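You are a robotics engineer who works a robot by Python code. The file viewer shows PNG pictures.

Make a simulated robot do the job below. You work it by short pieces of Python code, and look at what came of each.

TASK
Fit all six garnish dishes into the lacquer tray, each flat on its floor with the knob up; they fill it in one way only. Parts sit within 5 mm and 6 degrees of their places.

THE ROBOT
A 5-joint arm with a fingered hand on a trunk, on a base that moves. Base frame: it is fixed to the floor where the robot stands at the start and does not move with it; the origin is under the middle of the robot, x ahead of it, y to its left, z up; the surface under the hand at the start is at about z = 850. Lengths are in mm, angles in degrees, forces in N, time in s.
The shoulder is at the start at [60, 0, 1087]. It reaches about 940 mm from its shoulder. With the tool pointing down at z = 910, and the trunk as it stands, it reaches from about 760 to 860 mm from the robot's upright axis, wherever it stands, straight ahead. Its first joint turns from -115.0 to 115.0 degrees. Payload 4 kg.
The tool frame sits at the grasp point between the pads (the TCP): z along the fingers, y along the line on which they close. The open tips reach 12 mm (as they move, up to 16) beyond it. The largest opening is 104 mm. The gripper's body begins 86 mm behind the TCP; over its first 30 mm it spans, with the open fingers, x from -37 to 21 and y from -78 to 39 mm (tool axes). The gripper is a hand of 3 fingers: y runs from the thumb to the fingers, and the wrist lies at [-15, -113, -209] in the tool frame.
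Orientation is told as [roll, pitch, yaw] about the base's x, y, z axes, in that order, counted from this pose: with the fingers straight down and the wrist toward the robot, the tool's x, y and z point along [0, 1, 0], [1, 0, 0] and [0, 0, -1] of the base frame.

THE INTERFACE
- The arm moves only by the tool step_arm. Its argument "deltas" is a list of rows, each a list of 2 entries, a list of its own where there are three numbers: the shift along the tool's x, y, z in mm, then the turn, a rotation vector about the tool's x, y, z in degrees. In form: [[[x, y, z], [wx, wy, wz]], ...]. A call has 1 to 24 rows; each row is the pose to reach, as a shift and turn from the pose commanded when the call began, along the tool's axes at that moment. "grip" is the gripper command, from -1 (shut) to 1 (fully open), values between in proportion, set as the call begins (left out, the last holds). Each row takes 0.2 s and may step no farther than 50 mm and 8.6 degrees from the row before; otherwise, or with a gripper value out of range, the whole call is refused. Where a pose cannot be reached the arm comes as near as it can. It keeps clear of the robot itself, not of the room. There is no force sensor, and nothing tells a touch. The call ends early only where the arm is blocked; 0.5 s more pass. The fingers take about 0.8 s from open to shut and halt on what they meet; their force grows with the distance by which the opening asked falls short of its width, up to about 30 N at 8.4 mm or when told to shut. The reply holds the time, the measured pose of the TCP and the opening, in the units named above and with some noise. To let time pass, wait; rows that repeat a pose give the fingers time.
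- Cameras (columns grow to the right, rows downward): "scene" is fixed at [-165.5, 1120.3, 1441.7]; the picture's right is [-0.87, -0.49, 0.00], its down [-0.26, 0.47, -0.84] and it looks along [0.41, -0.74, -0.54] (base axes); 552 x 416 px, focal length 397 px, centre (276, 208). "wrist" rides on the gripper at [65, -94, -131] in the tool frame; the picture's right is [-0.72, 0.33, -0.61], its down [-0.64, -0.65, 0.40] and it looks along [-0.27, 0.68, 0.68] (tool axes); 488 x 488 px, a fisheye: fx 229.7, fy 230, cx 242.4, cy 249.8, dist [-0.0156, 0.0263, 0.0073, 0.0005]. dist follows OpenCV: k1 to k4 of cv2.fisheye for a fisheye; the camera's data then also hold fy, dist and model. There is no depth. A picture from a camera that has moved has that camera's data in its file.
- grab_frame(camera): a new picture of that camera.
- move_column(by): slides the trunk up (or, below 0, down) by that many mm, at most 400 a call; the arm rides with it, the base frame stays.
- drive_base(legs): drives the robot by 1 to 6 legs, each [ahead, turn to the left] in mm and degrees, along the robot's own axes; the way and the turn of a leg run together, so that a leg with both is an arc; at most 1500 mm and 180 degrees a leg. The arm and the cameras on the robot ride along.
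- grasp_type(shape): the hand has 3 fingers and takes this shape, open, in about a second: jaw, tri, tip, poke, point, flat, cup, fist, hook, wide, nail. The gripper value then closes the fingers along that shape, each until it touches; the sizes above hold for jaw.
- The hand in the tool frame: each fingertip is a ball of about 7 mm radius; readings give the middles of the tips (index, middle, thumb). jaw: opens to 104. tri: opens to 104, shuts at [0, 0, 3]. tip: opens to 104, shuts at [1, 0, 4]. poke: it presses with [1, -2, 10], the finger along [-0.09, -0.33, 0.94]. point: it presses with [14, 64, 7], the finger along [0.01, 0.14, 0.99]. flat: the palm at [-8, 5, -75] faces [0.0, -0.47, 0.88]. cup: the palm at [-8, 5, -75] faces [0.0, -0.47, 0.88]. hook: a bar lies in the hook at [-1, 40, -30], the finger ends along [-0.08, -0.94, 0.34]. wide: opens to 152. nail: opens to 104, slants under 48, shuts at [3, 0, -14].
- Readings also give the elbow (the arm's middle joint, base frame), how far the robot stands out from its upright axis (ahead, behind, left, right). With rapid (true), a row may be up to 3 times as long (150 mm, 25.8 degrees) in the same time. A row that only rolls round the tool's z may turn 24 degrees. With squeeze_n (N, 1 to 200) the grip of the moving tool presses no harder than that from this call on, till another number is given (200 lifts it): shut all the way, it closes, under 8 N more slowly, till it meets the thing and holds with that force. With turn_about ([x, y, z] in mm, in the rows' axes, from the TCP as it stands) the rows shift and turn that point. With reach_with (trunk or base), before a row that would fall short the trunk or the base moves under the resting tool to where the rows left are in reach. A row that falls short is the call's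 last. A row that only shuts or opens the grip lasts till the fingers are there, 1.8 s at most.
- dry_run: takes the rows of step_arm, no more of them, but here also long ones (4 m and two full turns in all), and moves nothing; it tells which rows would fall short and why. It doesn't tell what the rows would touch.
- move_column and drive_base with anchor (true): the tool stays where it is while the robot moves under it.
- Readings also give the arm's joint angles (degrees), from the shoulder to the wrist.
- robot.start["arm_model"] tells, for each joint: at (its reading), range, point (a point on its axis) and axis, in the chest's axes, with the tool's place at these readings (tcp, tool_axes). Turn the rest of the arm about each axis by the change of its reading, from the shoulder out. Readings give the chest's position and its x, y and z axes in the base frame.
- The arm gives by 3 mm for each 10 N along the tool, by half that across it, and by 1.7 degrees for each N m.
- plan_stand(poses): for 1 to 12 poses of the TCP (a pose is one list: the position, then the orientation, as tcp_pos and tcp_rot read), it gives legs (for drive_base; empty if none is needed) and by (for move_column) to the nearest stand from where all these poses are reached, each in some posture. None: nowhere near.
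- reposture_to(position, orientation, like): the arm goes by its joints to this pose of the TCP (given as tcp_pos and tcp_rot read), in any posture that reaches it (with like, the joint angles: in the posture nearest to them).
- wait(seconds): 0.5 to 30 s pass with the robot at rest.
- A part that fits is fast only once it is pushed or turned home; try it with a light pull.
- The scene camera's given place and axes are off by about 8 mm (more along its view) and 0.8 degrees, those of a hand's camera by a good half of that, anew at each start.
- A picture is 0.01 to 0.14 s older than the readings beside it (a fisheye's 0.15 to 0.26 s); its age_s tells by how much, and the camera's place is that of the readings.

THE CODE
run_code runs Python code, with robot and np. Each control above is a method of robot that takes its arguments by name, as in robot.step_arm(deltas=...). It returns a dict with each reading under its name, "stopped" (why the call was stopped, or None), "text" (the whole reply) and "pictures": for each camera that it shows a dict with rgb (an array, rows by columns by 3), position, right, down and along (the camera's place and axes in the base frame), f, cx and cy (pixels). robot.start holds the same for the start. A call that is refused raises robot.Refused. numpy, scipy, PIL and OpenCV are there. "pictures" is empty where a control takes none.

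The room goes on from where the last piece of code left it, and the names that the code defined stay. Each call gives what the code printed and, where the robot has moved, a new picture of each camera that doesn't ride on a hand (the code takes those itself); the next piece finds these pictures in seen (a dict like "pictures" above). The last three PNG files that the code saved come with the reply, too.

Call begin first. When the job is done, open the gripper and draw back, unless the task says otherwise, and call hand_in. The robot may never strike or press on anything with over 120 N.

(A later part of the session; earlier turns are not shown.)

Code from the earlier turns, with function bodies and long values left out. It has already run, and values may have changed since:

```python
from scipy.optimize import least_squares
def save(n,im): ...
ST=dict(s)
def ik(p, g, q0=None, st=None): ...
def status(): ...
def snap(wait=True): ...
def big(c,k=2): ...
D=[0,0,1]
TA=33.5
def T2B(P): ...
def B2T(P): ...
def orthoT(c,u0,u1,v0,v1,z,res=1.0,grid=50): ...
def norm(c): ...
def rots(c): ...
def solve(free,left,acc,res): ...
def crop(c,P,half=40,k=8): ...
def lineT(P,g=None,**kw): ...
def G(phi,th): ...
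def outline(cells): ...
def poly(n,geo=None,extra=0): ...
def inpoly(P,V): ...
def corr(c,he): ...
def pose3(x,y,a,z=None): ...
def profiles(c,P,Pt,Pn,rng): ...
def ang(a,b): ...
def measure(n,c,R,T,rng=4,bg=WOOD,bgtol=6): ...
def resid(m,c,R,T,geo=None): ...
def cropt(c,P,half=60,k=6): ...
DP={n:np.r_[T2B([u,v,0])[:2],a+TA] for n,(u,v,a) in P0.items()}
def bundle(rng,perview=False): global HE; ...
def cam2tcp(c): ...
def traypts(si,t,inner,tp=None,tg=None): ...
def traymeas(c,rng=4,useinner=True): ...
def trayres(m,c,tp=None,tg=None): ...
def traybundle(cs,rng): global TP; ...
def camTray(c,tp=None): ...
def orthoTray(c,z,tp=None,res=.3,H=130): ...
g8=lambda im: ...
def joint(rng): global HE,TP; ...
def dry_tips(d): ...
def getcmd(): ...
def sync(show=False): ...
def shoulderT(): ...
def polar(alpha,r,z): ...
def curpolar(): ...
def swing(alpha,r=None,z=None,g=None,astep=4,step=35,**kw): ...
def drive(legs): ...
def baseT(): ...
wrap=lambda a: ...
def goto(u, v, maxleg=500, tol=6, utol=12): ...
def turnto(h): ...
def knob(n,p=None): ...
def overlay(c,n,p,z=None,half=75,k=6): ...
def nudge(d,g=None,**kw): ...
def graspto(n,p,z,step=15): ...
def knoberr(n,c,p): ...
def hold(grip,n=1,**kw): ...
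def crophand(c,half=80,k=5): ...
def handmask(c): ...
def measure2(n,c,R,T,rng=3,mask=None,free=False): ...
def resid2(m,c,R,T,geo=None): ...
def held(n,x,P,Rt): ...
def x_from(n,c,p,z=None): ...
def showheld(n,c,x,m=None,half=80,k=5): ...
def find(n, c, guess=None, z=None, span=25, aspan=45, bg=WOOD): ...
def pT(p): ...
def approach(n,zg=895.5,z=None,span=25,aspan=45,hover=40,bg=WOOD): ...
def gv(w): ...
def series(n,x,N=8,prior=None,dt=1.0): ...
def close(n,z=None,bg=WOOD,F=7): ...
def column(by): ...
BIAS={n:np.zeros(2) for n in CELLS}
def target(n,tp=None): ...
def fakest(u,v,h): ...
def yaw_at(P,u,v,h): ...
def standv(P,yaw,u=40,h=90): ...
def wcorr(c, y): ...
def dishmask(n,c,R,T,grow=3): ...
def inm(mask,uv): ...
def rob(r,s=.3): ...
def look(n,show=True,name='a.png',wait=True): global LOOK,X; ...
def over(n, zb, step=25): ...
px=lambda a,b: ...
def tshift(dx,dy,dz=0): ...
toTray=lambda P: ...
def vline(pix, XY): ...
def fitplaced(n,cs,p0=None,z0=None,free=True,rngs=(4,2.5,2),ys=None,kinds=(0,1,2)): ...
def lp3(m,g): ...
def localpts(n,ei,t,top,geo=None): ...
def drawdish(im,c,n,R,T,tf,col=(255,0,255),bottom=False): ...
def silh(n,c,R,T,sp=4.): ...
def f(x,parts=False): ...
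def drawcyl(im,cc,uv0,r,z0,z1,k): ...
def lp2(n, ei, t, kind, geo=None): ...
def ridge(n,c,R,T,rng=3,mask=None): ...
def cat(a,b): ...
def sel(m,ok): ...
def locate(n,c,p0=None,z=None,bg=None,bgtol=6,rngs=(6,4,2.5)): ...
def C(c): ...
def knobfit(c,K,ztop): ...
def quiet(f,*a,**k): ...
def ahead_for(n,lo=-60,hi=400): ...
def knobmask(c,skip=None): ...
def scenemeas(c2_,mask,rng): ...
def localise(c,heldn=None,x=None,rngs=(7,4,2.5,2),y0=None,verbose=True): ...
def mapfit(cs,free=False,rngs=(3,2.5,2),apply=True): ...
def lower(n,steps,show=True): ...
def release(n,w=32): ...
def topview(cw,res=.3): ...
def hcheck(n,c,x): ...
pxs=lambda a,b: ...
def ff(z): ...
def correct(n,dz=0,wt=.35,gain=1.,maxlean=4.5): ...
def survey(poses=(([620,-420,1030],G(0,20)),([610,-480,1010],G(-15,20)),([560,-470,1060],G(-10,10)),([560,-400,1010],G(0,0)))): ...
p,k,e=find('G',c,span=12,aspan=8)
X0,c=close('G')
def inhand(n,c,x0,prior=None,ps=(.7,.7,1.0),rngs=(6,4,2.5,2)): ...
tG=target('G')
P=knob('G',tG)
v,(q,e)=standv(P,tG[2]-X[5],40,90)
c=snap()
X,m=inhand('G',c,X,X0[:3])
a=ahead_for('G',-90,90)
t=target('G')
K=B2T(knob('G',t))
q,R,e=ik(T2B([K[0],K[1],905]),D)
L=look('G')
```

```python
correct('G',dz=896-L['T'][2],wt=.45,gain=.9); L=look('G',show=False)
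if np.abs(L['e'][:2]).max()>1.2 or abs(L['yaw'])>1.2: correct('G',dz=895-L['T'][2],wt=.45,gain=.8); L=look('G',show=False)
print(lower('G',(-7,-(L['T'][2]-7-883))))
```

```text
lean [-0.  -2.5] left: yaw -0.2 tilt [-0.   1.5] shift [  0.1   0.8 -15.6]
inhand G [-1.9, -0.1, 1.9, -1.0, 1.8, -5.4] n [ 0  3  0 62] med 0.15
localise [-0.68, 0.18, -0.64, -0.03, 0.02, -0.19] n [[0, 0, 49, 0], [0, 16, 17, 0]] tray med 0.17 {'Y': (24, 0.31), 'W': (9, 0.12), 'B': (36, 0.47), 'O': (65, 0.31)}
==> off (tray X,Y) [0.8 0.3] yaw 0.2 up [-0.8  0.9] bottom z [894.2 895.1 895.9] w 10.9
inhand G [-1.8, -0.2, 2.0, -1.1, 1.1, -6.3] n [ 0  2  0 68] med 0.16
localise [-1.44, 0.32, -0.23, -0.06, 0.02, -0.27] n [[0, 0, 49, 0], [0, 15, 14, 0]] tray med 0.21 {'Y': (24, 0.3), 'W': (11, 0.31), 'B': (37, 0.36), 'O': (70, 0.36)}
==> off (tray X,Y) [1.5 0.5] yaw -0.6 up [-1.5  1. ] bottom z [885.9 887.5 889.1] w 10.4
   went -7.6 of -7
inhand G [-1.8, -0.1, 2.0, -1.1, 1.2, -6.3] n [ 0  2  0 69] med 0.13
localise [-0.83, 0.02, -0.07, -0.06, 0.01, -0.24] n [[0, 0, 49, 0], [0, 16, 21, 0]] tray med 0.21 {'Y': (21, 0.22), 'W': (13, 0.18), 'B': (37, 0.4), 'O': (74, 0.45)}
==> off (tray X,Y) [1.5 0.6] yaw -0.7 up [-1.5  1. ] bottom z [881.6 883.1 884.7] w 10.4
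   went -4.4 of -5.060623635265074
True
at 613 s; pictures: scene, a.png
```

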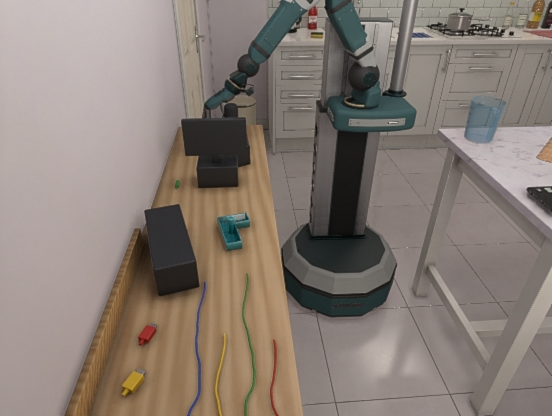

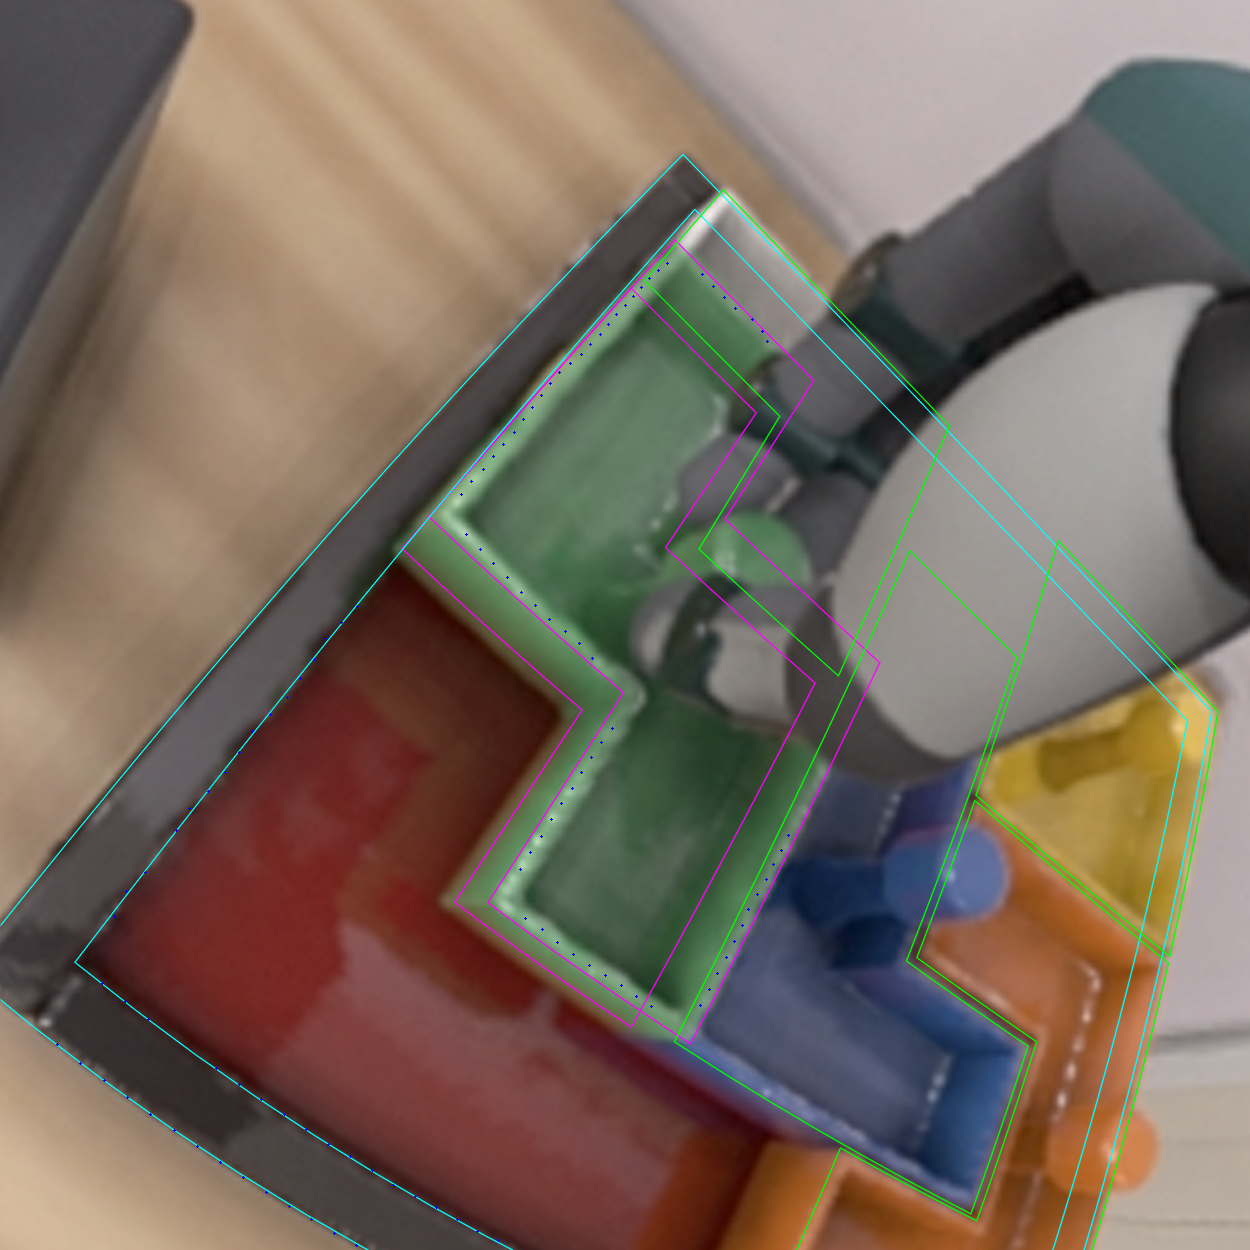

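```python
BIAS['G']=np.array([1.0,0.1])
tshift(1.8,-3.4); L=look('G',show=False)
for i in range(2):
    if np.abs(L['e'][:2]).max()>.7: tshift(-L['e'][0]*.8,-L['e'][1]*.8); L=look('G',show=False)
print(lower('G',(-6,-6)))
```

```text
inhand G [-1.9, -0.2, 2.0, -0.6, 0.8, -5.9] n [ 0  2  0 67] med 0.16
localise [-0.56, -0.33, 0.48, -0.05, -0.02, -0.26] n [[0, 0, 49, 0], [0, 10, 10, 0]] tray med 0.2 {'Y': (20, 0.19), 'W': (15, 0.14), 'B': (36, 0.29), 'O': (68, 0.39)}
==> off (tray X,Y) [-0.6 -0.1] yaw -0.8 up [-1.8  0.4] bottom z [880.7 882.5 884.4] w 10.4
inhand G [-2.0, -0.1, 2.1, -0.6, 1.2, -6.0] n [ 0  2  0 61] med 0.16
localise [-0.79, -0.03, -0.43, -0.06, 0.04, -0.22] n [[0, 0, 48, 0], [0, 12, 22, 0]] tray med 0.2 {'Y': (16, 0.35), 'W': (17, 0.18), 'B': (38, 0.36), 'O': (65, 0.43)}
==> off (tray X,Y) [-0.6  0.1] yaw -0.8 up [-1.4  0.5] bottom z [874.6 876.  877.5] w 10.4
   went -6.5 of -6
inhand G [-2.1, -0.1, 2.3, -0.4, 1.3, -6.0] n [ 0  4  0 66] med 0.11
localise [-1.62, -0.15, 0.07, -0.07, 0.02, -0.2] n [[0, 0, 46, 0], [0, 9, 13, 0]] tray med 0.19 {'Y': (16, 0.19), 'W': (17, 0.13), 'B': (39, 0.33), 'O': (72, 0.52)}
==> off (tray X,Y) [-0.5  0.1] yaw -0.9 up [-1.3  0.3] bottom z [869.2 870.6 872. ] w 10.4
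   went -5.5 of -6
True
at 617 s; pictures: scene, a.png
```

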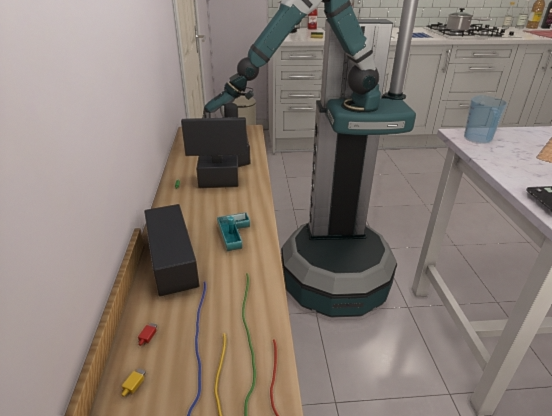

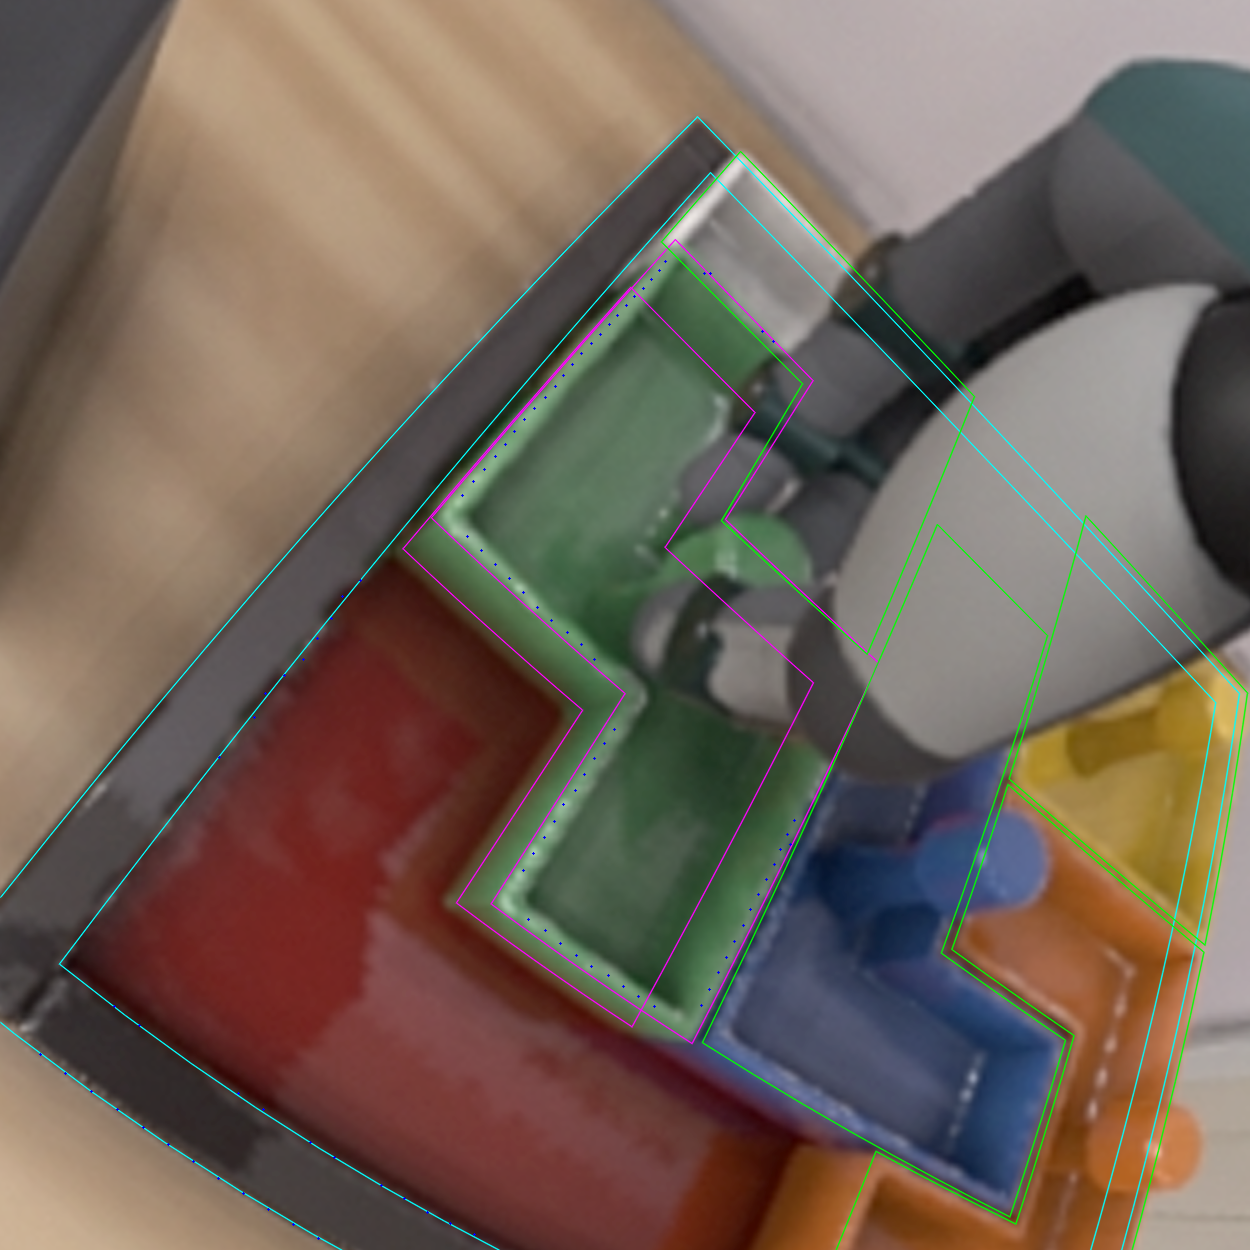

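```python
BIAS['G']=np.array([1.6,-0.5])
tshift(1.3,-0.9); L=look('G',show=False); print(lower('G',(-2.5,-1.5),show=False))
GV=[release('G',30)]; column(1087.5-ST['chest position'][2]); nudge([0,0,60]); lineT([570,-400,1100],D)
GV+=survey()
_=mapfit(GV,True); cw=mapfit(GV)
save('a.png',np.hstack([topview(cw[2]),topview(cw[3])]))
```

```text
inhand G [-2.3, -0.1, 2.1, -0.2, 2.3, -4.4] n [ 0  2  0 58] med 0.13
localise [-0.53, -1.1, -0.47, -0.04, 0.04, -0.21] n [[0, 0, 45, 0], [0, 12, 20, 0]] tray med 0.2 {'Y': (15, 0.1), 'W': (17, 0.09), 'B': (38, 0.36), 'O': (77, 0.28)}
==> off (tray X,Y) [-0.7 -0.6] yaw 0.7 up [-0.4  0.2] bottom z [871.  871.4 871.8] w 11.6
inhand G [-2.4, -0.0, 2.4, -0.0, 2.1, -5.0] n [ 0  7  0 64] med 0.14
localise [-0.12, -1.31, -0.81, -0.0, 0.03, -0.12] n [[0, 0, 44, 0], [0, 10, 39, 0]] tray med 0.39 {'Y': (15, 0.31), 'W': (19, 0.09), 'B': (39, 0.39), 'O': (64, 0.38)}
==> off (tray X,Y) [-0.5 -0.2] yaw 0.1 up [-0.5 -0.1] bottom z [868.  868.6 869.2] w 11.3
   went -2.8 of -2.5
inhand G [-2.3, -0.0, 2.3, -0.8, 2.5, -4.9] n [ 0  5  0 63] med 0.14
localise [-0.59, -1.32, -1.08, 0.02, 0.03, -0.16] n [[0, 0, 43, 0], [0, 7, 42, 0]] tray med 0.39 {'Y': (14, 0.28), 'W': (19, 0.13), 'B': (35, 0.52), 'O': (72, 0.29)}
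==> off (tray X,Y) [-0.8 -1.3] yaw 0.3 up [-0.1  0.8] bottom z [866.6 867.2 867.8] w 11.3
   went -1.4 of -1.5
True
Y off [ 1.8 -1.3] yaw 0.1 dz -2.4 tilt 0.6 0.5 n [34, 60, 92, 91, 48]
W off [1.3 0.1] yaw 0.7 dz -1.8 tilt -0.1 0.9 n [50, 84, 84, 84, 75]
B off [ 1.1 -0.5] yaw -0.4 dz -1.9 tilt 1.6 0.4 n [51, 98, 86, 88, 99]
O off [ 1.2 -1.1] yaw -0.3 dz -1.8 tilt 0.6 -0.0 n [74, 107, 111, 123, 82]
G off [ 0.  -1.5] yaw 0.1 dz -1.7 tilt 0.1 0.9 n [70, 56, 35, 61, 71]
med 0.13
Y off [ 1.5 -1.4] yaw 0.1  n [33, 59, 92, 90, 48]
W off [ 1.1 -0. ] yaw 0.7  n [52, 84, 84, 84, 75]
B off [ 1.  -1.1] yaw -0.4  n [50, 98, 88, 88, 99]
O off [ 1.2 -1.3] yaw -0.2  n [76, 107, 111, 125, 86]
G off [ 0.1 -1.9] yaw 0.0  n [69, 56, 34, 62, 70]
med 0.18
at 638 s; pictures: scene, a.png
```

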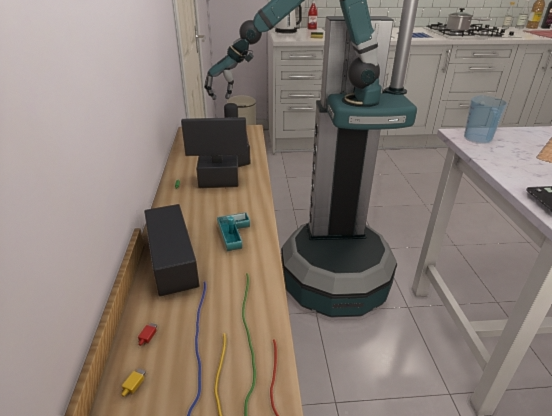

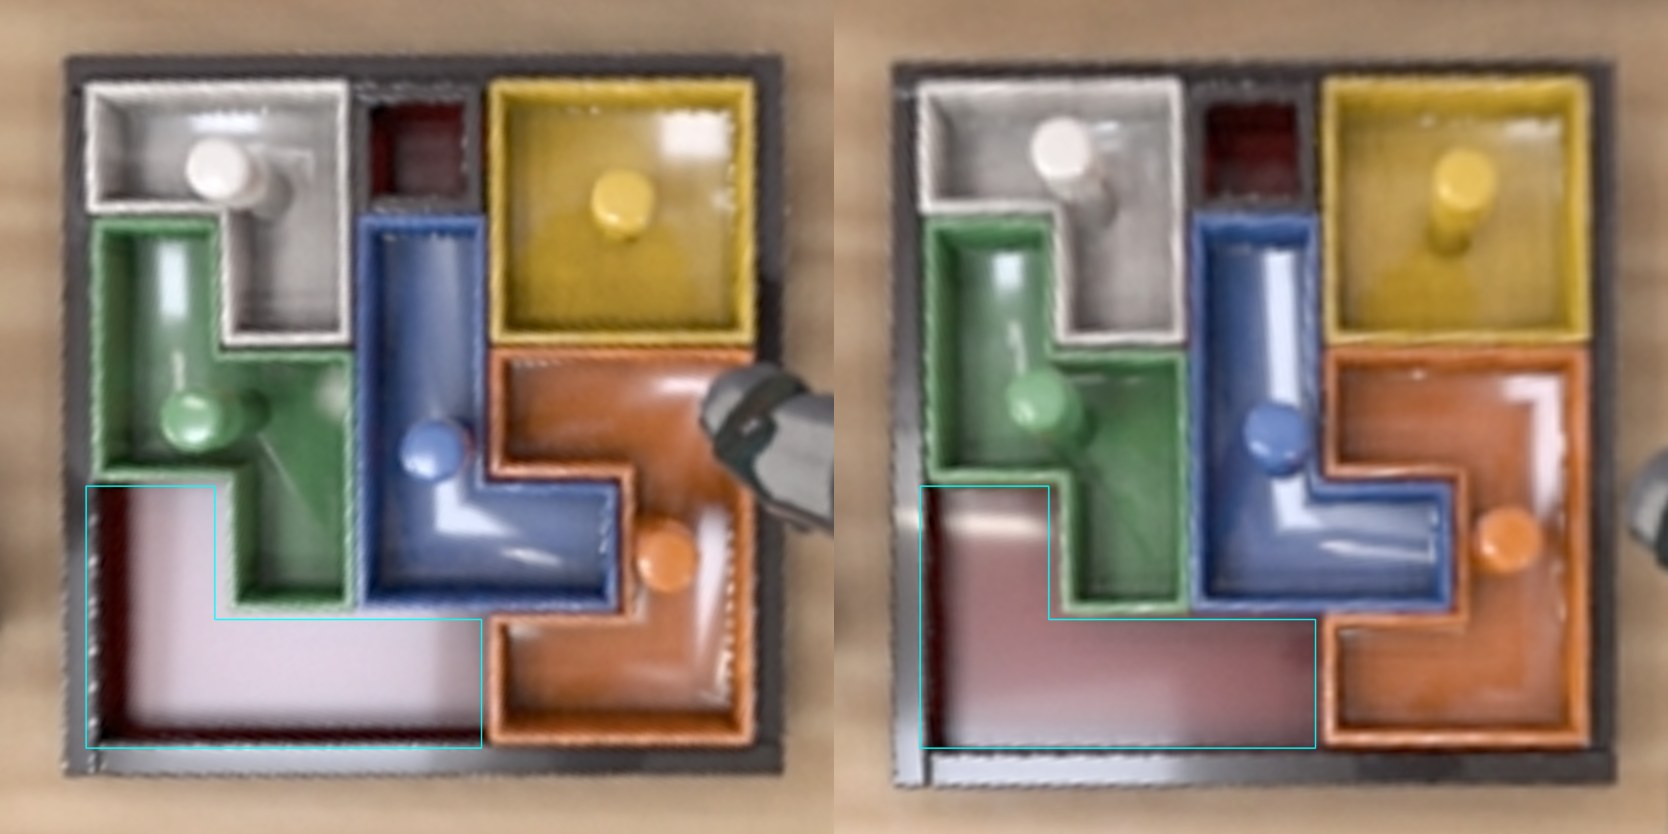

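```python
lineT([520,-430,1150],D); swing(5,430,1160,D,grip=gv(46))
K=knob('T'); K[2]=894; v,(q,e)=standv(K,TA-46,38,50); print(v,q,e)
goto(38,v); turnto(50); lineT([490,240,1130],D); lineT([500,230,1010],D)
c=approach('T',zg=893.5,span=10,aspan=6,hover=30); save('a.png',overlay(c,'T',DP['T'],half=90,k=5))
X0,c=close('T'); X,m=inhand('T',c,X0)
nudge([0,0,12],step=4); c=snap(); X,m=inhand('T',c,X,X0[:3]); save('b.png',showheld('T',c,X,m,95,5))
```

```text
609.8837598954751 [96.  37.1 98.3  7.5  0. ] 2.670514503813381e-13
drove [[0.0, 1.6], [500.0, 0.0]] -> [42.6 22.  89.3] None [286.0, 286.0, 326.0, 493.0]
drove [[0.0, 1.1], [500.0, 0.0]] -> [ 37.9 533.1  90.2] None [286.0, 286.0, 326.0, 493.0]
drove [[76.8, 0.0]] -> [ 37.2 607.7  90.2] None [286.0, 286.0, 326.0, 493.0]
drove [[0.0, -40.2]] -> [ 37.4 607.7  49.7] None [286.0, 286.0, 326.0, 492.0]
found T [ 517.3  217.1 -166.7] 147 0.16
hover [ 518.3  218.  -166.7] 120 0.12 moved [0.3 1.3 0.1]
down [ 517.2  217.7 -166.6] 76 0.22 knob err [-0.3  1.4 -0. ] dz -0.3
  knob err [-0.2 -0.1  0. ] 893.2733391063427
closed 8.9 [[6.0, 10.4, 3.5], [-11.6, 10.0, 4.3], [-0.4, -15.2, 2.8]]
shift on closing [-1.6  0.2  0.1]
x0 [ -2.5  -0.9   2.3   0.    0.  239.2] tcp z 893.324507453958
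inhand T [-2.5, -0.9, 2.1, 0.0, -0.1, 239.3] n [ 0 33  0 49] med 0.18
inhand T [-2.5, -0.9, 2.0, 0.5, 0.4, 239.1] n [ 0 36  0 51] med 0.19
at 664 s; pictures: scene, a.png, b.png
```

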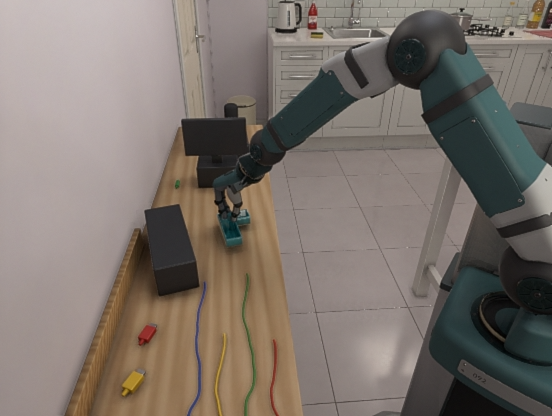

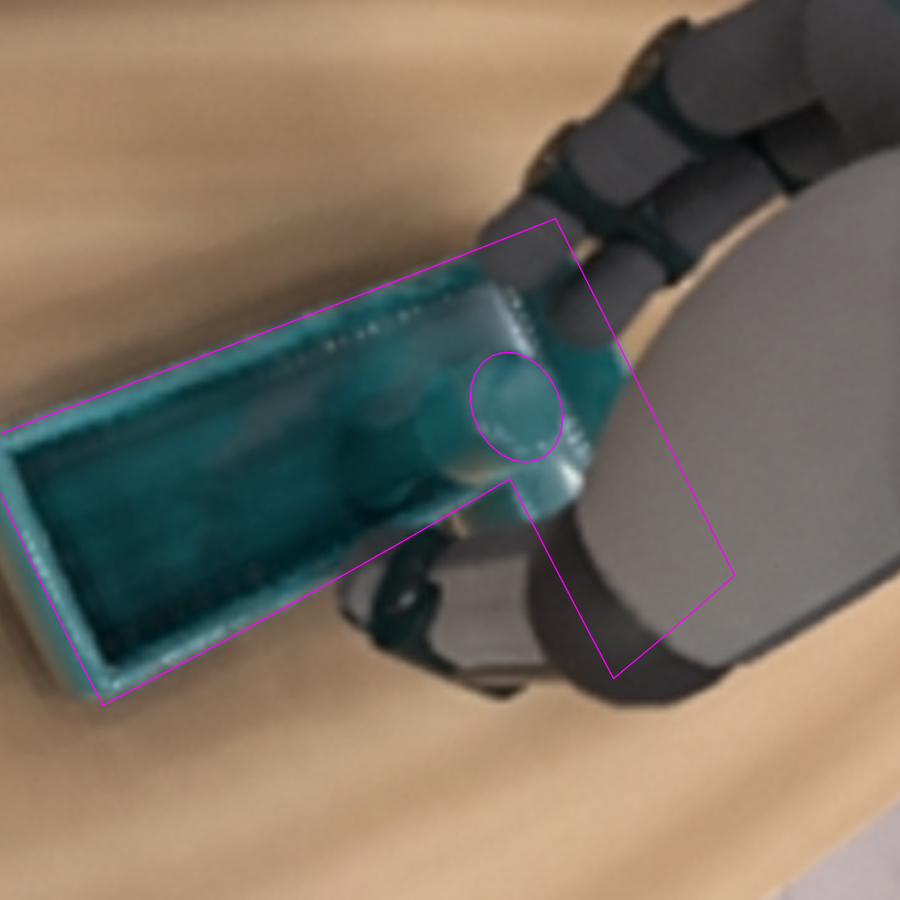

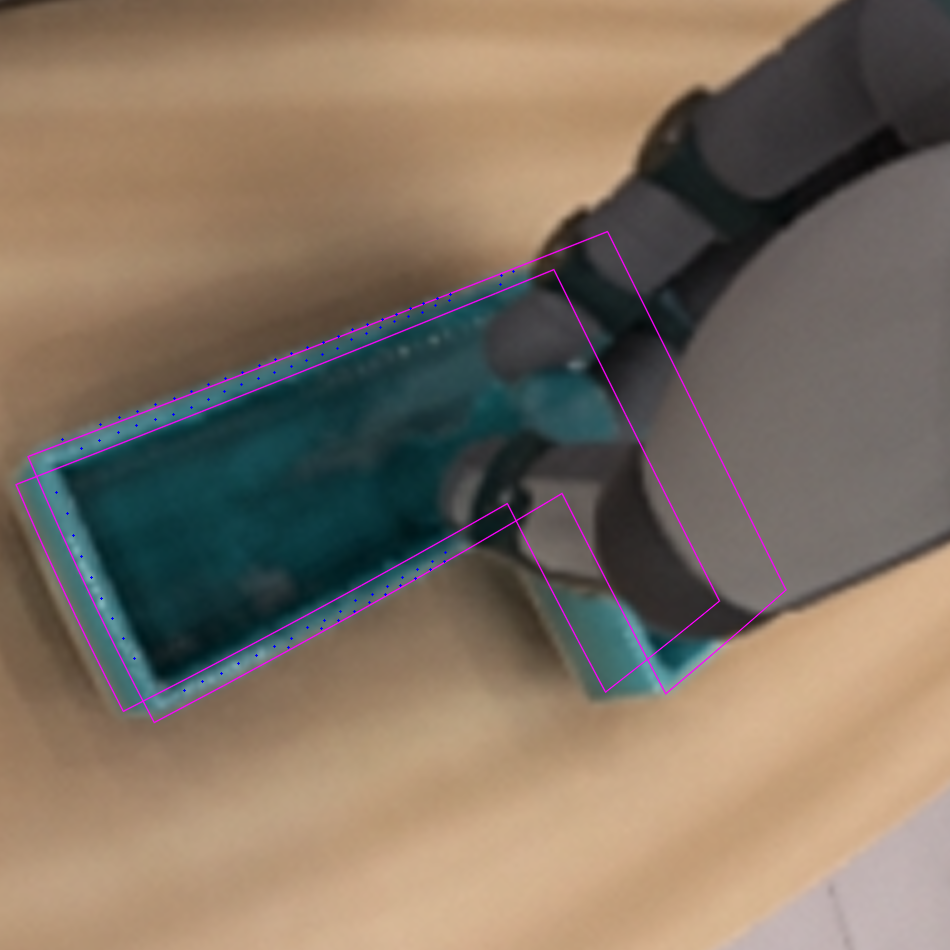

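```python
nudge([0,0,110],step=20); swing(-44,430,1160,D,step=25); turnto(90)
P=T2B([510,245,894]); v,(q,e)=standv(P,TA+51,38,90); print(v,q,e)
goto(38,v); swing(52,480,1160,D,step=25); swing(52,680,1080,D,step=22); lineT([510,245,980],D,step=22); lineT([510,245,910],D,step=15)
c=snap(); X,m=inhand('T',c,X,X0[:3]); R,T=held('T',X,*cam2tcp(c)); print(B2T(np.c_[poly('T'),np.zeros(6)]@R.T+T)); status()
save('a.png',big(c))
```

```text
drove [[0.0, 40.3]] -> [ 37.6 607.7  89.9] None [286.0, 286.0, 326.0, 482.0]
-421.5696580372231 [39.  61.3 52.6 29.1 -0. ] 2.525265416331634e-13
drove [[-500.0, 0.0]] -> [ 36.9 111.9  89.6] None [286.0, 286.0, 326.0, 482.0]
drove [[-500.0, 0.0]] -> [  34.2 -379.    90.1] None [286.0, 286.0, 326.0, 482.0]
drove [[-42.6, 0.0]] -> [  35.6 -424.9   90.1] None [286.0, 286.0, 326.0, 482.0]
inhand T [-2.8, -0.1, 1.6, 1.9, 1.1, 240.6] n [ 0 37  0 49] med 0.16
[[436.5 244.4 874.5]
 [450.6 208.4 873.5]
 [525.  237.6 870.9]
 [539.6 200.3 869.9]
 [575.5 214.4 868.6]
 [546.9 287.6 870.5]]
t 688.9 tcp [289.  484.7 909.4] rot [ 0.1 -0.1 84.2] err [-1.1 -1.1 -0.6] [ 0.1  0.1 -0.2] w 8.1 q [39.2 60.4 51.6 31.   0.2] base [262.5, -334.0, 123.7] chestz 1081.7
at 689 s; pictures: scene, a.png
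```

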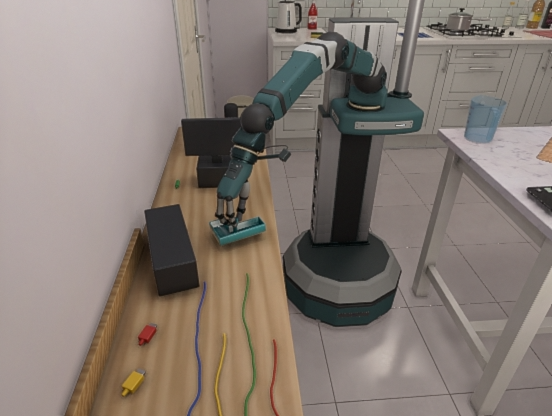

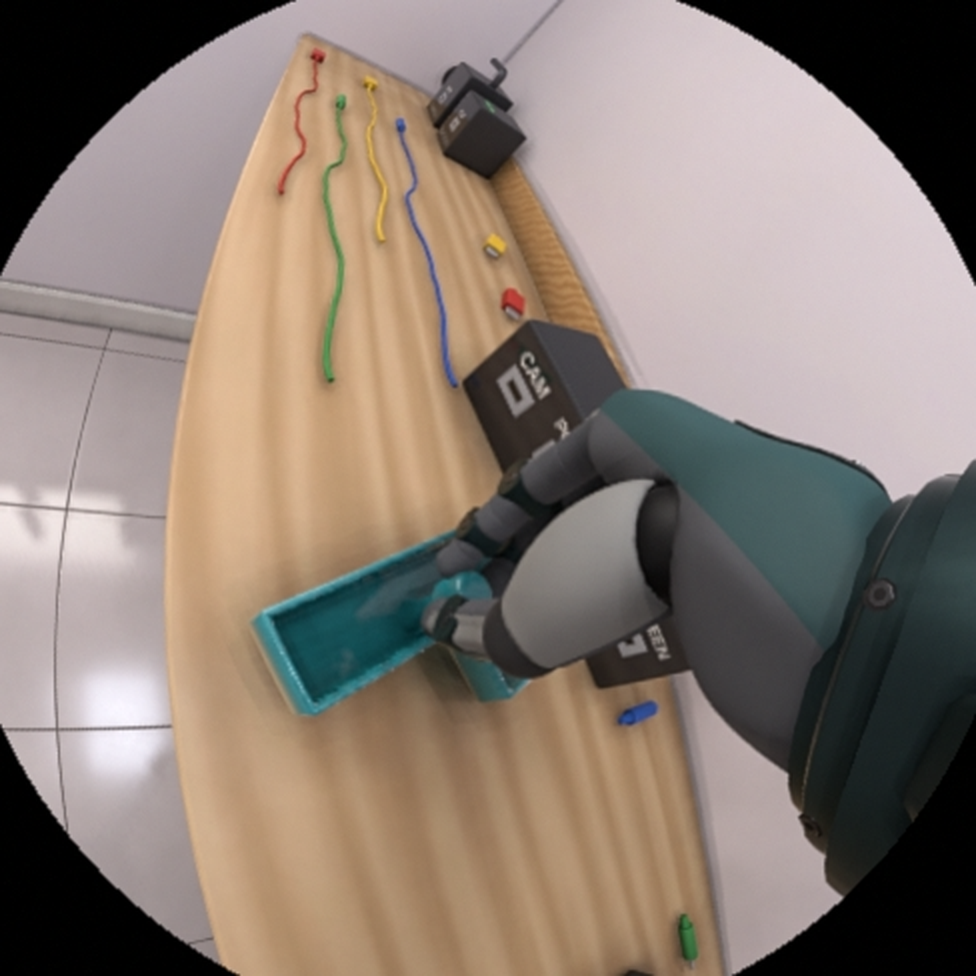

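```python
for by in (-11,-3,-2.5):
    column(by); c=snap(); X,m=inhand('T',c,X,X0[:3]); R,T=held('T',X,*cam2tcp(c)); print(round(T[2],1),cam2tcp(c)[0][2])
DP['T']=np.r_[T[:2],np.degrees(np.arctan2(R[1,0],R[0,0]))]
hold(gv(44),3); nudge([0,0,20],step=7); nudge([0,0,40],step=15); c=snap(); p,k,e=locate('T',C(c)); print(pT(p),k,e,p-DP['T']); DP['T']=p
save('a.png',overlay(c,'T',p,half=90,k=5))
column(1087.5-ST['chest position'][2]); swing(52,680,1080,D); swing(52,430,1160,D); swing(5,430,1160,D)
tT=target('T'); K=knob('T'); K[2]=894; yaw_pick=TA+35-wrap(tT[2]-DP['T'][2]); v,(q,e)=standv(K,yaw_pick,38,50); print(yaw_pick-TA,v,q,e)
goto(38,v); turnto(50); lineT([490,260,1130],D); lineT([500,255,1010],D); c=snap(); save('b.png',big(c))
```

```text
inhand T [-2.9, -0.1, 1.7, 1.5, 0.9, 237.9] n [ 0 37  0 50] med 0.15
860.8 898.2515722331793
inhand T [-2.9, -0.1, 1.8, 1.1, 1.1, 239.0] n [ 0 40  0 50] med 0.16
858.8 896.2637090455462
inhand T [-2.9, -0.2, 1.9, 0.2, 0.0, 239.2] n [ 0 37  0 51] med 0.15
857.0 894.5925742865705
[511.1 240.9 -70.2] 135 0.09371787354229244 [ 0.3 -1.  -0.2]
-37.987404791357335 516.6760936168378 [ 88.   27.2 117.2  -1.4  -0. ] 7.04010648438969e-13
drove [[500.0, 0.0]] -> [31.6 76.8 90.7] None [286.0, 286.0, 326.0, 494.0]
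drove [[0.0, -1.6], [439.9, 0.0]] -> [ 37.3 508.5  89.3] None [286.0, 286.0, 326.0, 494.0]
drove [[8.2, 0.0]] -> [ 37.  516.   89.3] None [286.0, 286.0, 326.0, 494.0]
drove [[0.0, -39.3]] -> [ 37.  515.7  49.7] None [286.0, 286.0, 326.0, 493.0]
at 716 s; pictures: scene, a.png, b.png
```

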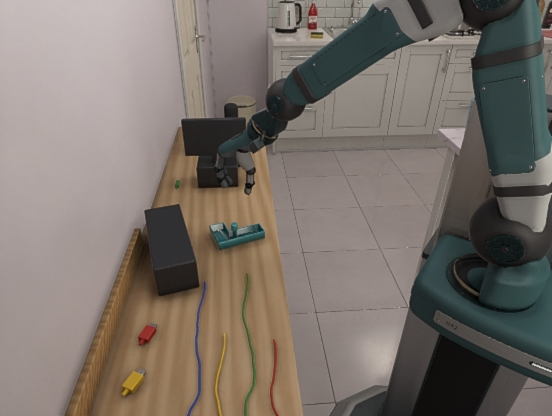

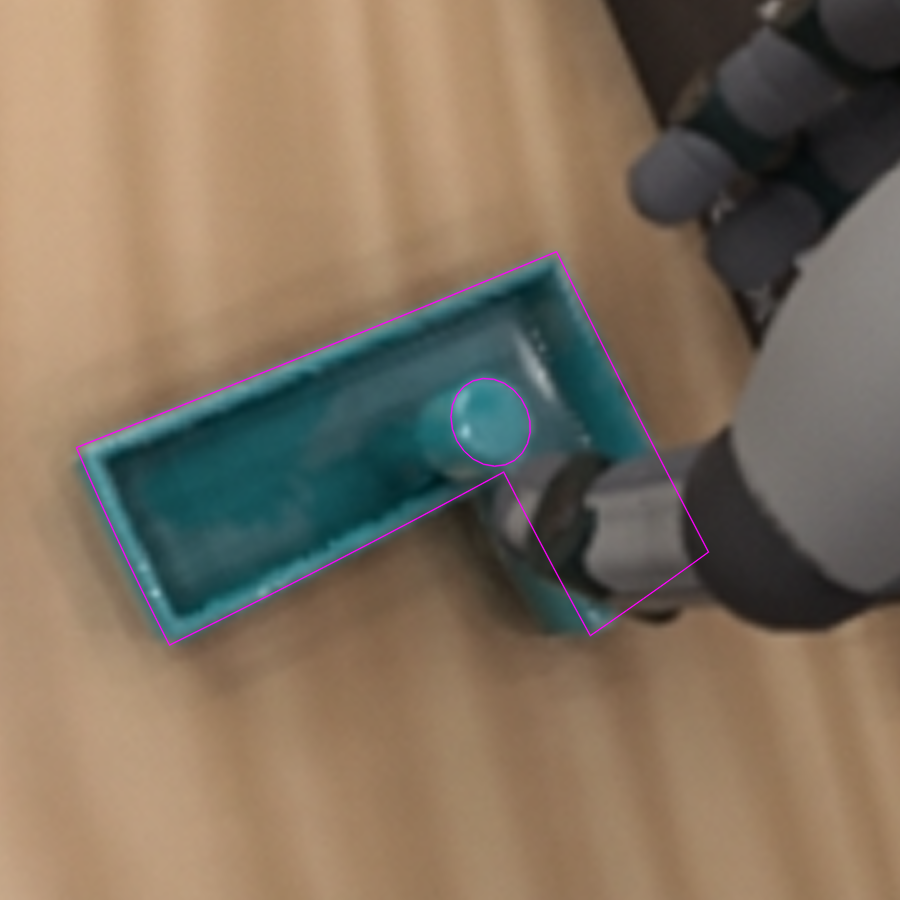

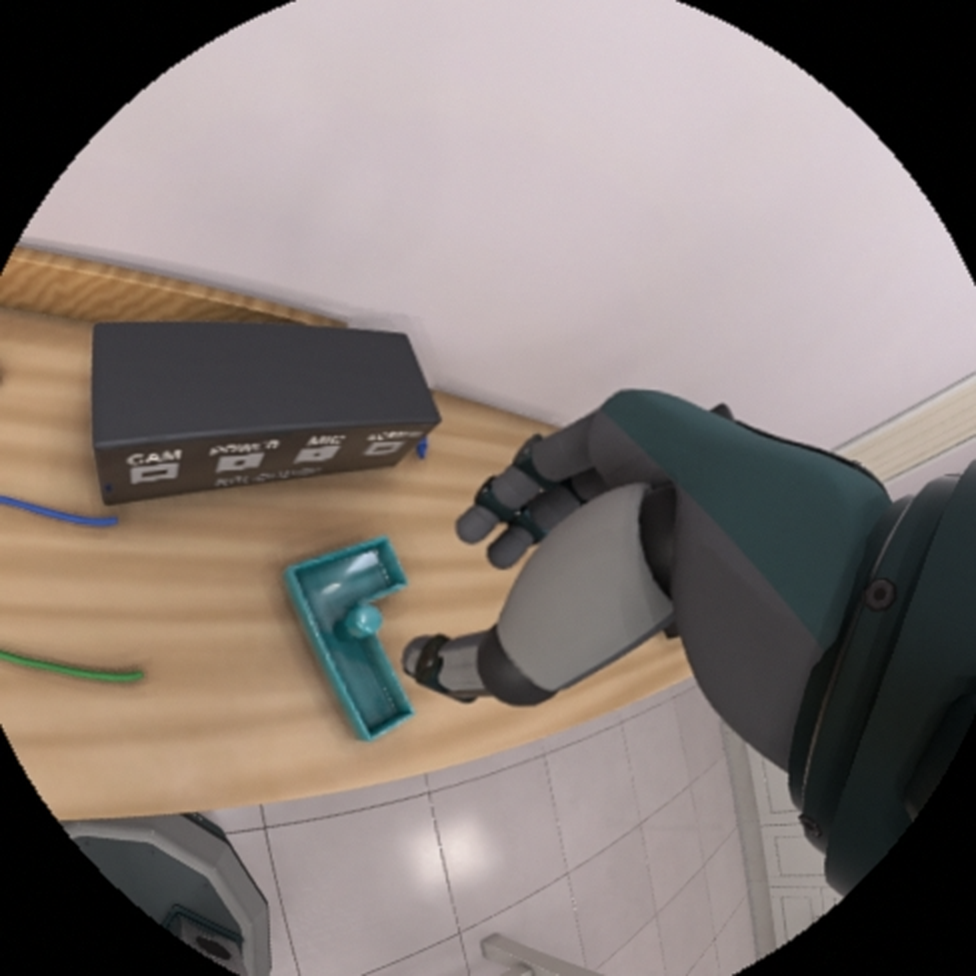

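```python
c=approach('T',zg=893.5,span=10,aspan=6,hover=30)
X0,c=close('T'); X,m=inhand('T',c,X0)
nudge([0,0,12],step=4); c=snap(); X,m=inhand('T',c,X,X0[:3]); save('b.png',showheld('T',c,X,m,95,5)); assert abs(X[2]-X0[2])<2.5
nudge([0,0,110],step=20); swing(-36,430,1160,D,step=25); turnto(90); c=snap(); X,m=inhand('T',c,X,X0[:3])
BIAS['T']=np.array([-2.5,2.5]); tT=target('T'); P=knob('T',tT); P[2]=915; v,(q,e)=standv(P,tT[2]-X[5],38,90); print(v,q,e)
goto(38,v); c=snap(); X,m=inhand('T',c,X,X0[:3]); a=ahead_for('T',-90,90)
if abs(a)>7: drive([[a,0]])
K=B2T(P); swing(30,470,1150,D,step=22); lineT([K[0]-5,K[1]-5,1010],D,step=22); over('T',918,15); L=look('T')
```

```text
found T [513.  241.3 -70.1] 140 0.19
hover [511.7 242.1 -69.8] 100 0.19 moved [-1.5 -0.1  0.2]
down [512.  240.2 -69.8] 66 0.18 knob err [-0.9  1.2 -0. ] dz 0.2
  knob err [ 0.4 -0.1 -0. ] 893.007067317248
closed 12.5 [[6.0, 13.6, 3.4], [-10.5, 11.4, 4.3], [0.0, -13.2, 2.5]]
shift on closing [0.1 0.2 0.1]
x0 [ -1.3   1.    1.7   0.    0.  -31.9] tcp z 892.7086461741827
inhand T [-1.4, 1.0, 1.8, 0.1, 0.4, -31.8] n [ 0 25  0 61] med 0.16
inhand T [-1.2, 0.9, 2.0, 0.2, 1.6, -33.0] n [ 0 22  0 62] med 0.15
drove [[0.0, 40.2]] -> [ 37.1 515.7  91.3] None [286.0, 286.0, 326.0, 482.0]
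inhand T [-1.1, 1.1, 2.2, 0.6, 2.7, -30.8] n [ 0 10  0 50] med 0.17
-724.9273108474812 [ 56.4  28.4 110.5   4.1  -0. ] 3.8207681948462843e-13
drove [[0.0, -1.3], [-500.0, 0.0]] -> [35.3  8.  89.5] None [286.0, 286.0, 326.0, 482.0]
drove [[0.0, 0.7], [-500.0, 0.0]] -> [  37.6 -495.2   90.3] None [286.0, 286.0, 326.0, 482.0]
drove [[-229.7, 0.0]] -> [  37.6 -719.9   90.2] None [286.0, 286.0, 326.0, 482.0]
inhand T [-1.2, 0.9, 2.0, 0.7, 0.9, -34.4] n [ 0 36  0 48] med 0.17
ahead -50.65378720435735 -> [  37.9 -770.2]
drove [[-50.7, 0.0]] -> [  39.1 -771.9   90.2] None [286.0, 286.0, 326.0, 482.0]
inhand T [-1.2, 1.0, 1.7, 0.2, 0.9, -32.4] n [ 0 20  0 66] med 0.11
localise [-0.32, -1.53, -0.72, 0.0, -0.05, -0.15] n [[0, 4, 0, 0], [0, 2, 7, 0]] tray med 0.17 {'Y': (44, 0.22), 'B': (5, 0.18), 'O': (66, 0.17)}
==> off (tray X,Y) [-1.3 -1.5] yaw 2.0 up [0.8 0.5] bottom z [916.1 917.1 918.1] w 10.8
at 750 s; pictures: scene, b.png, a.png
```

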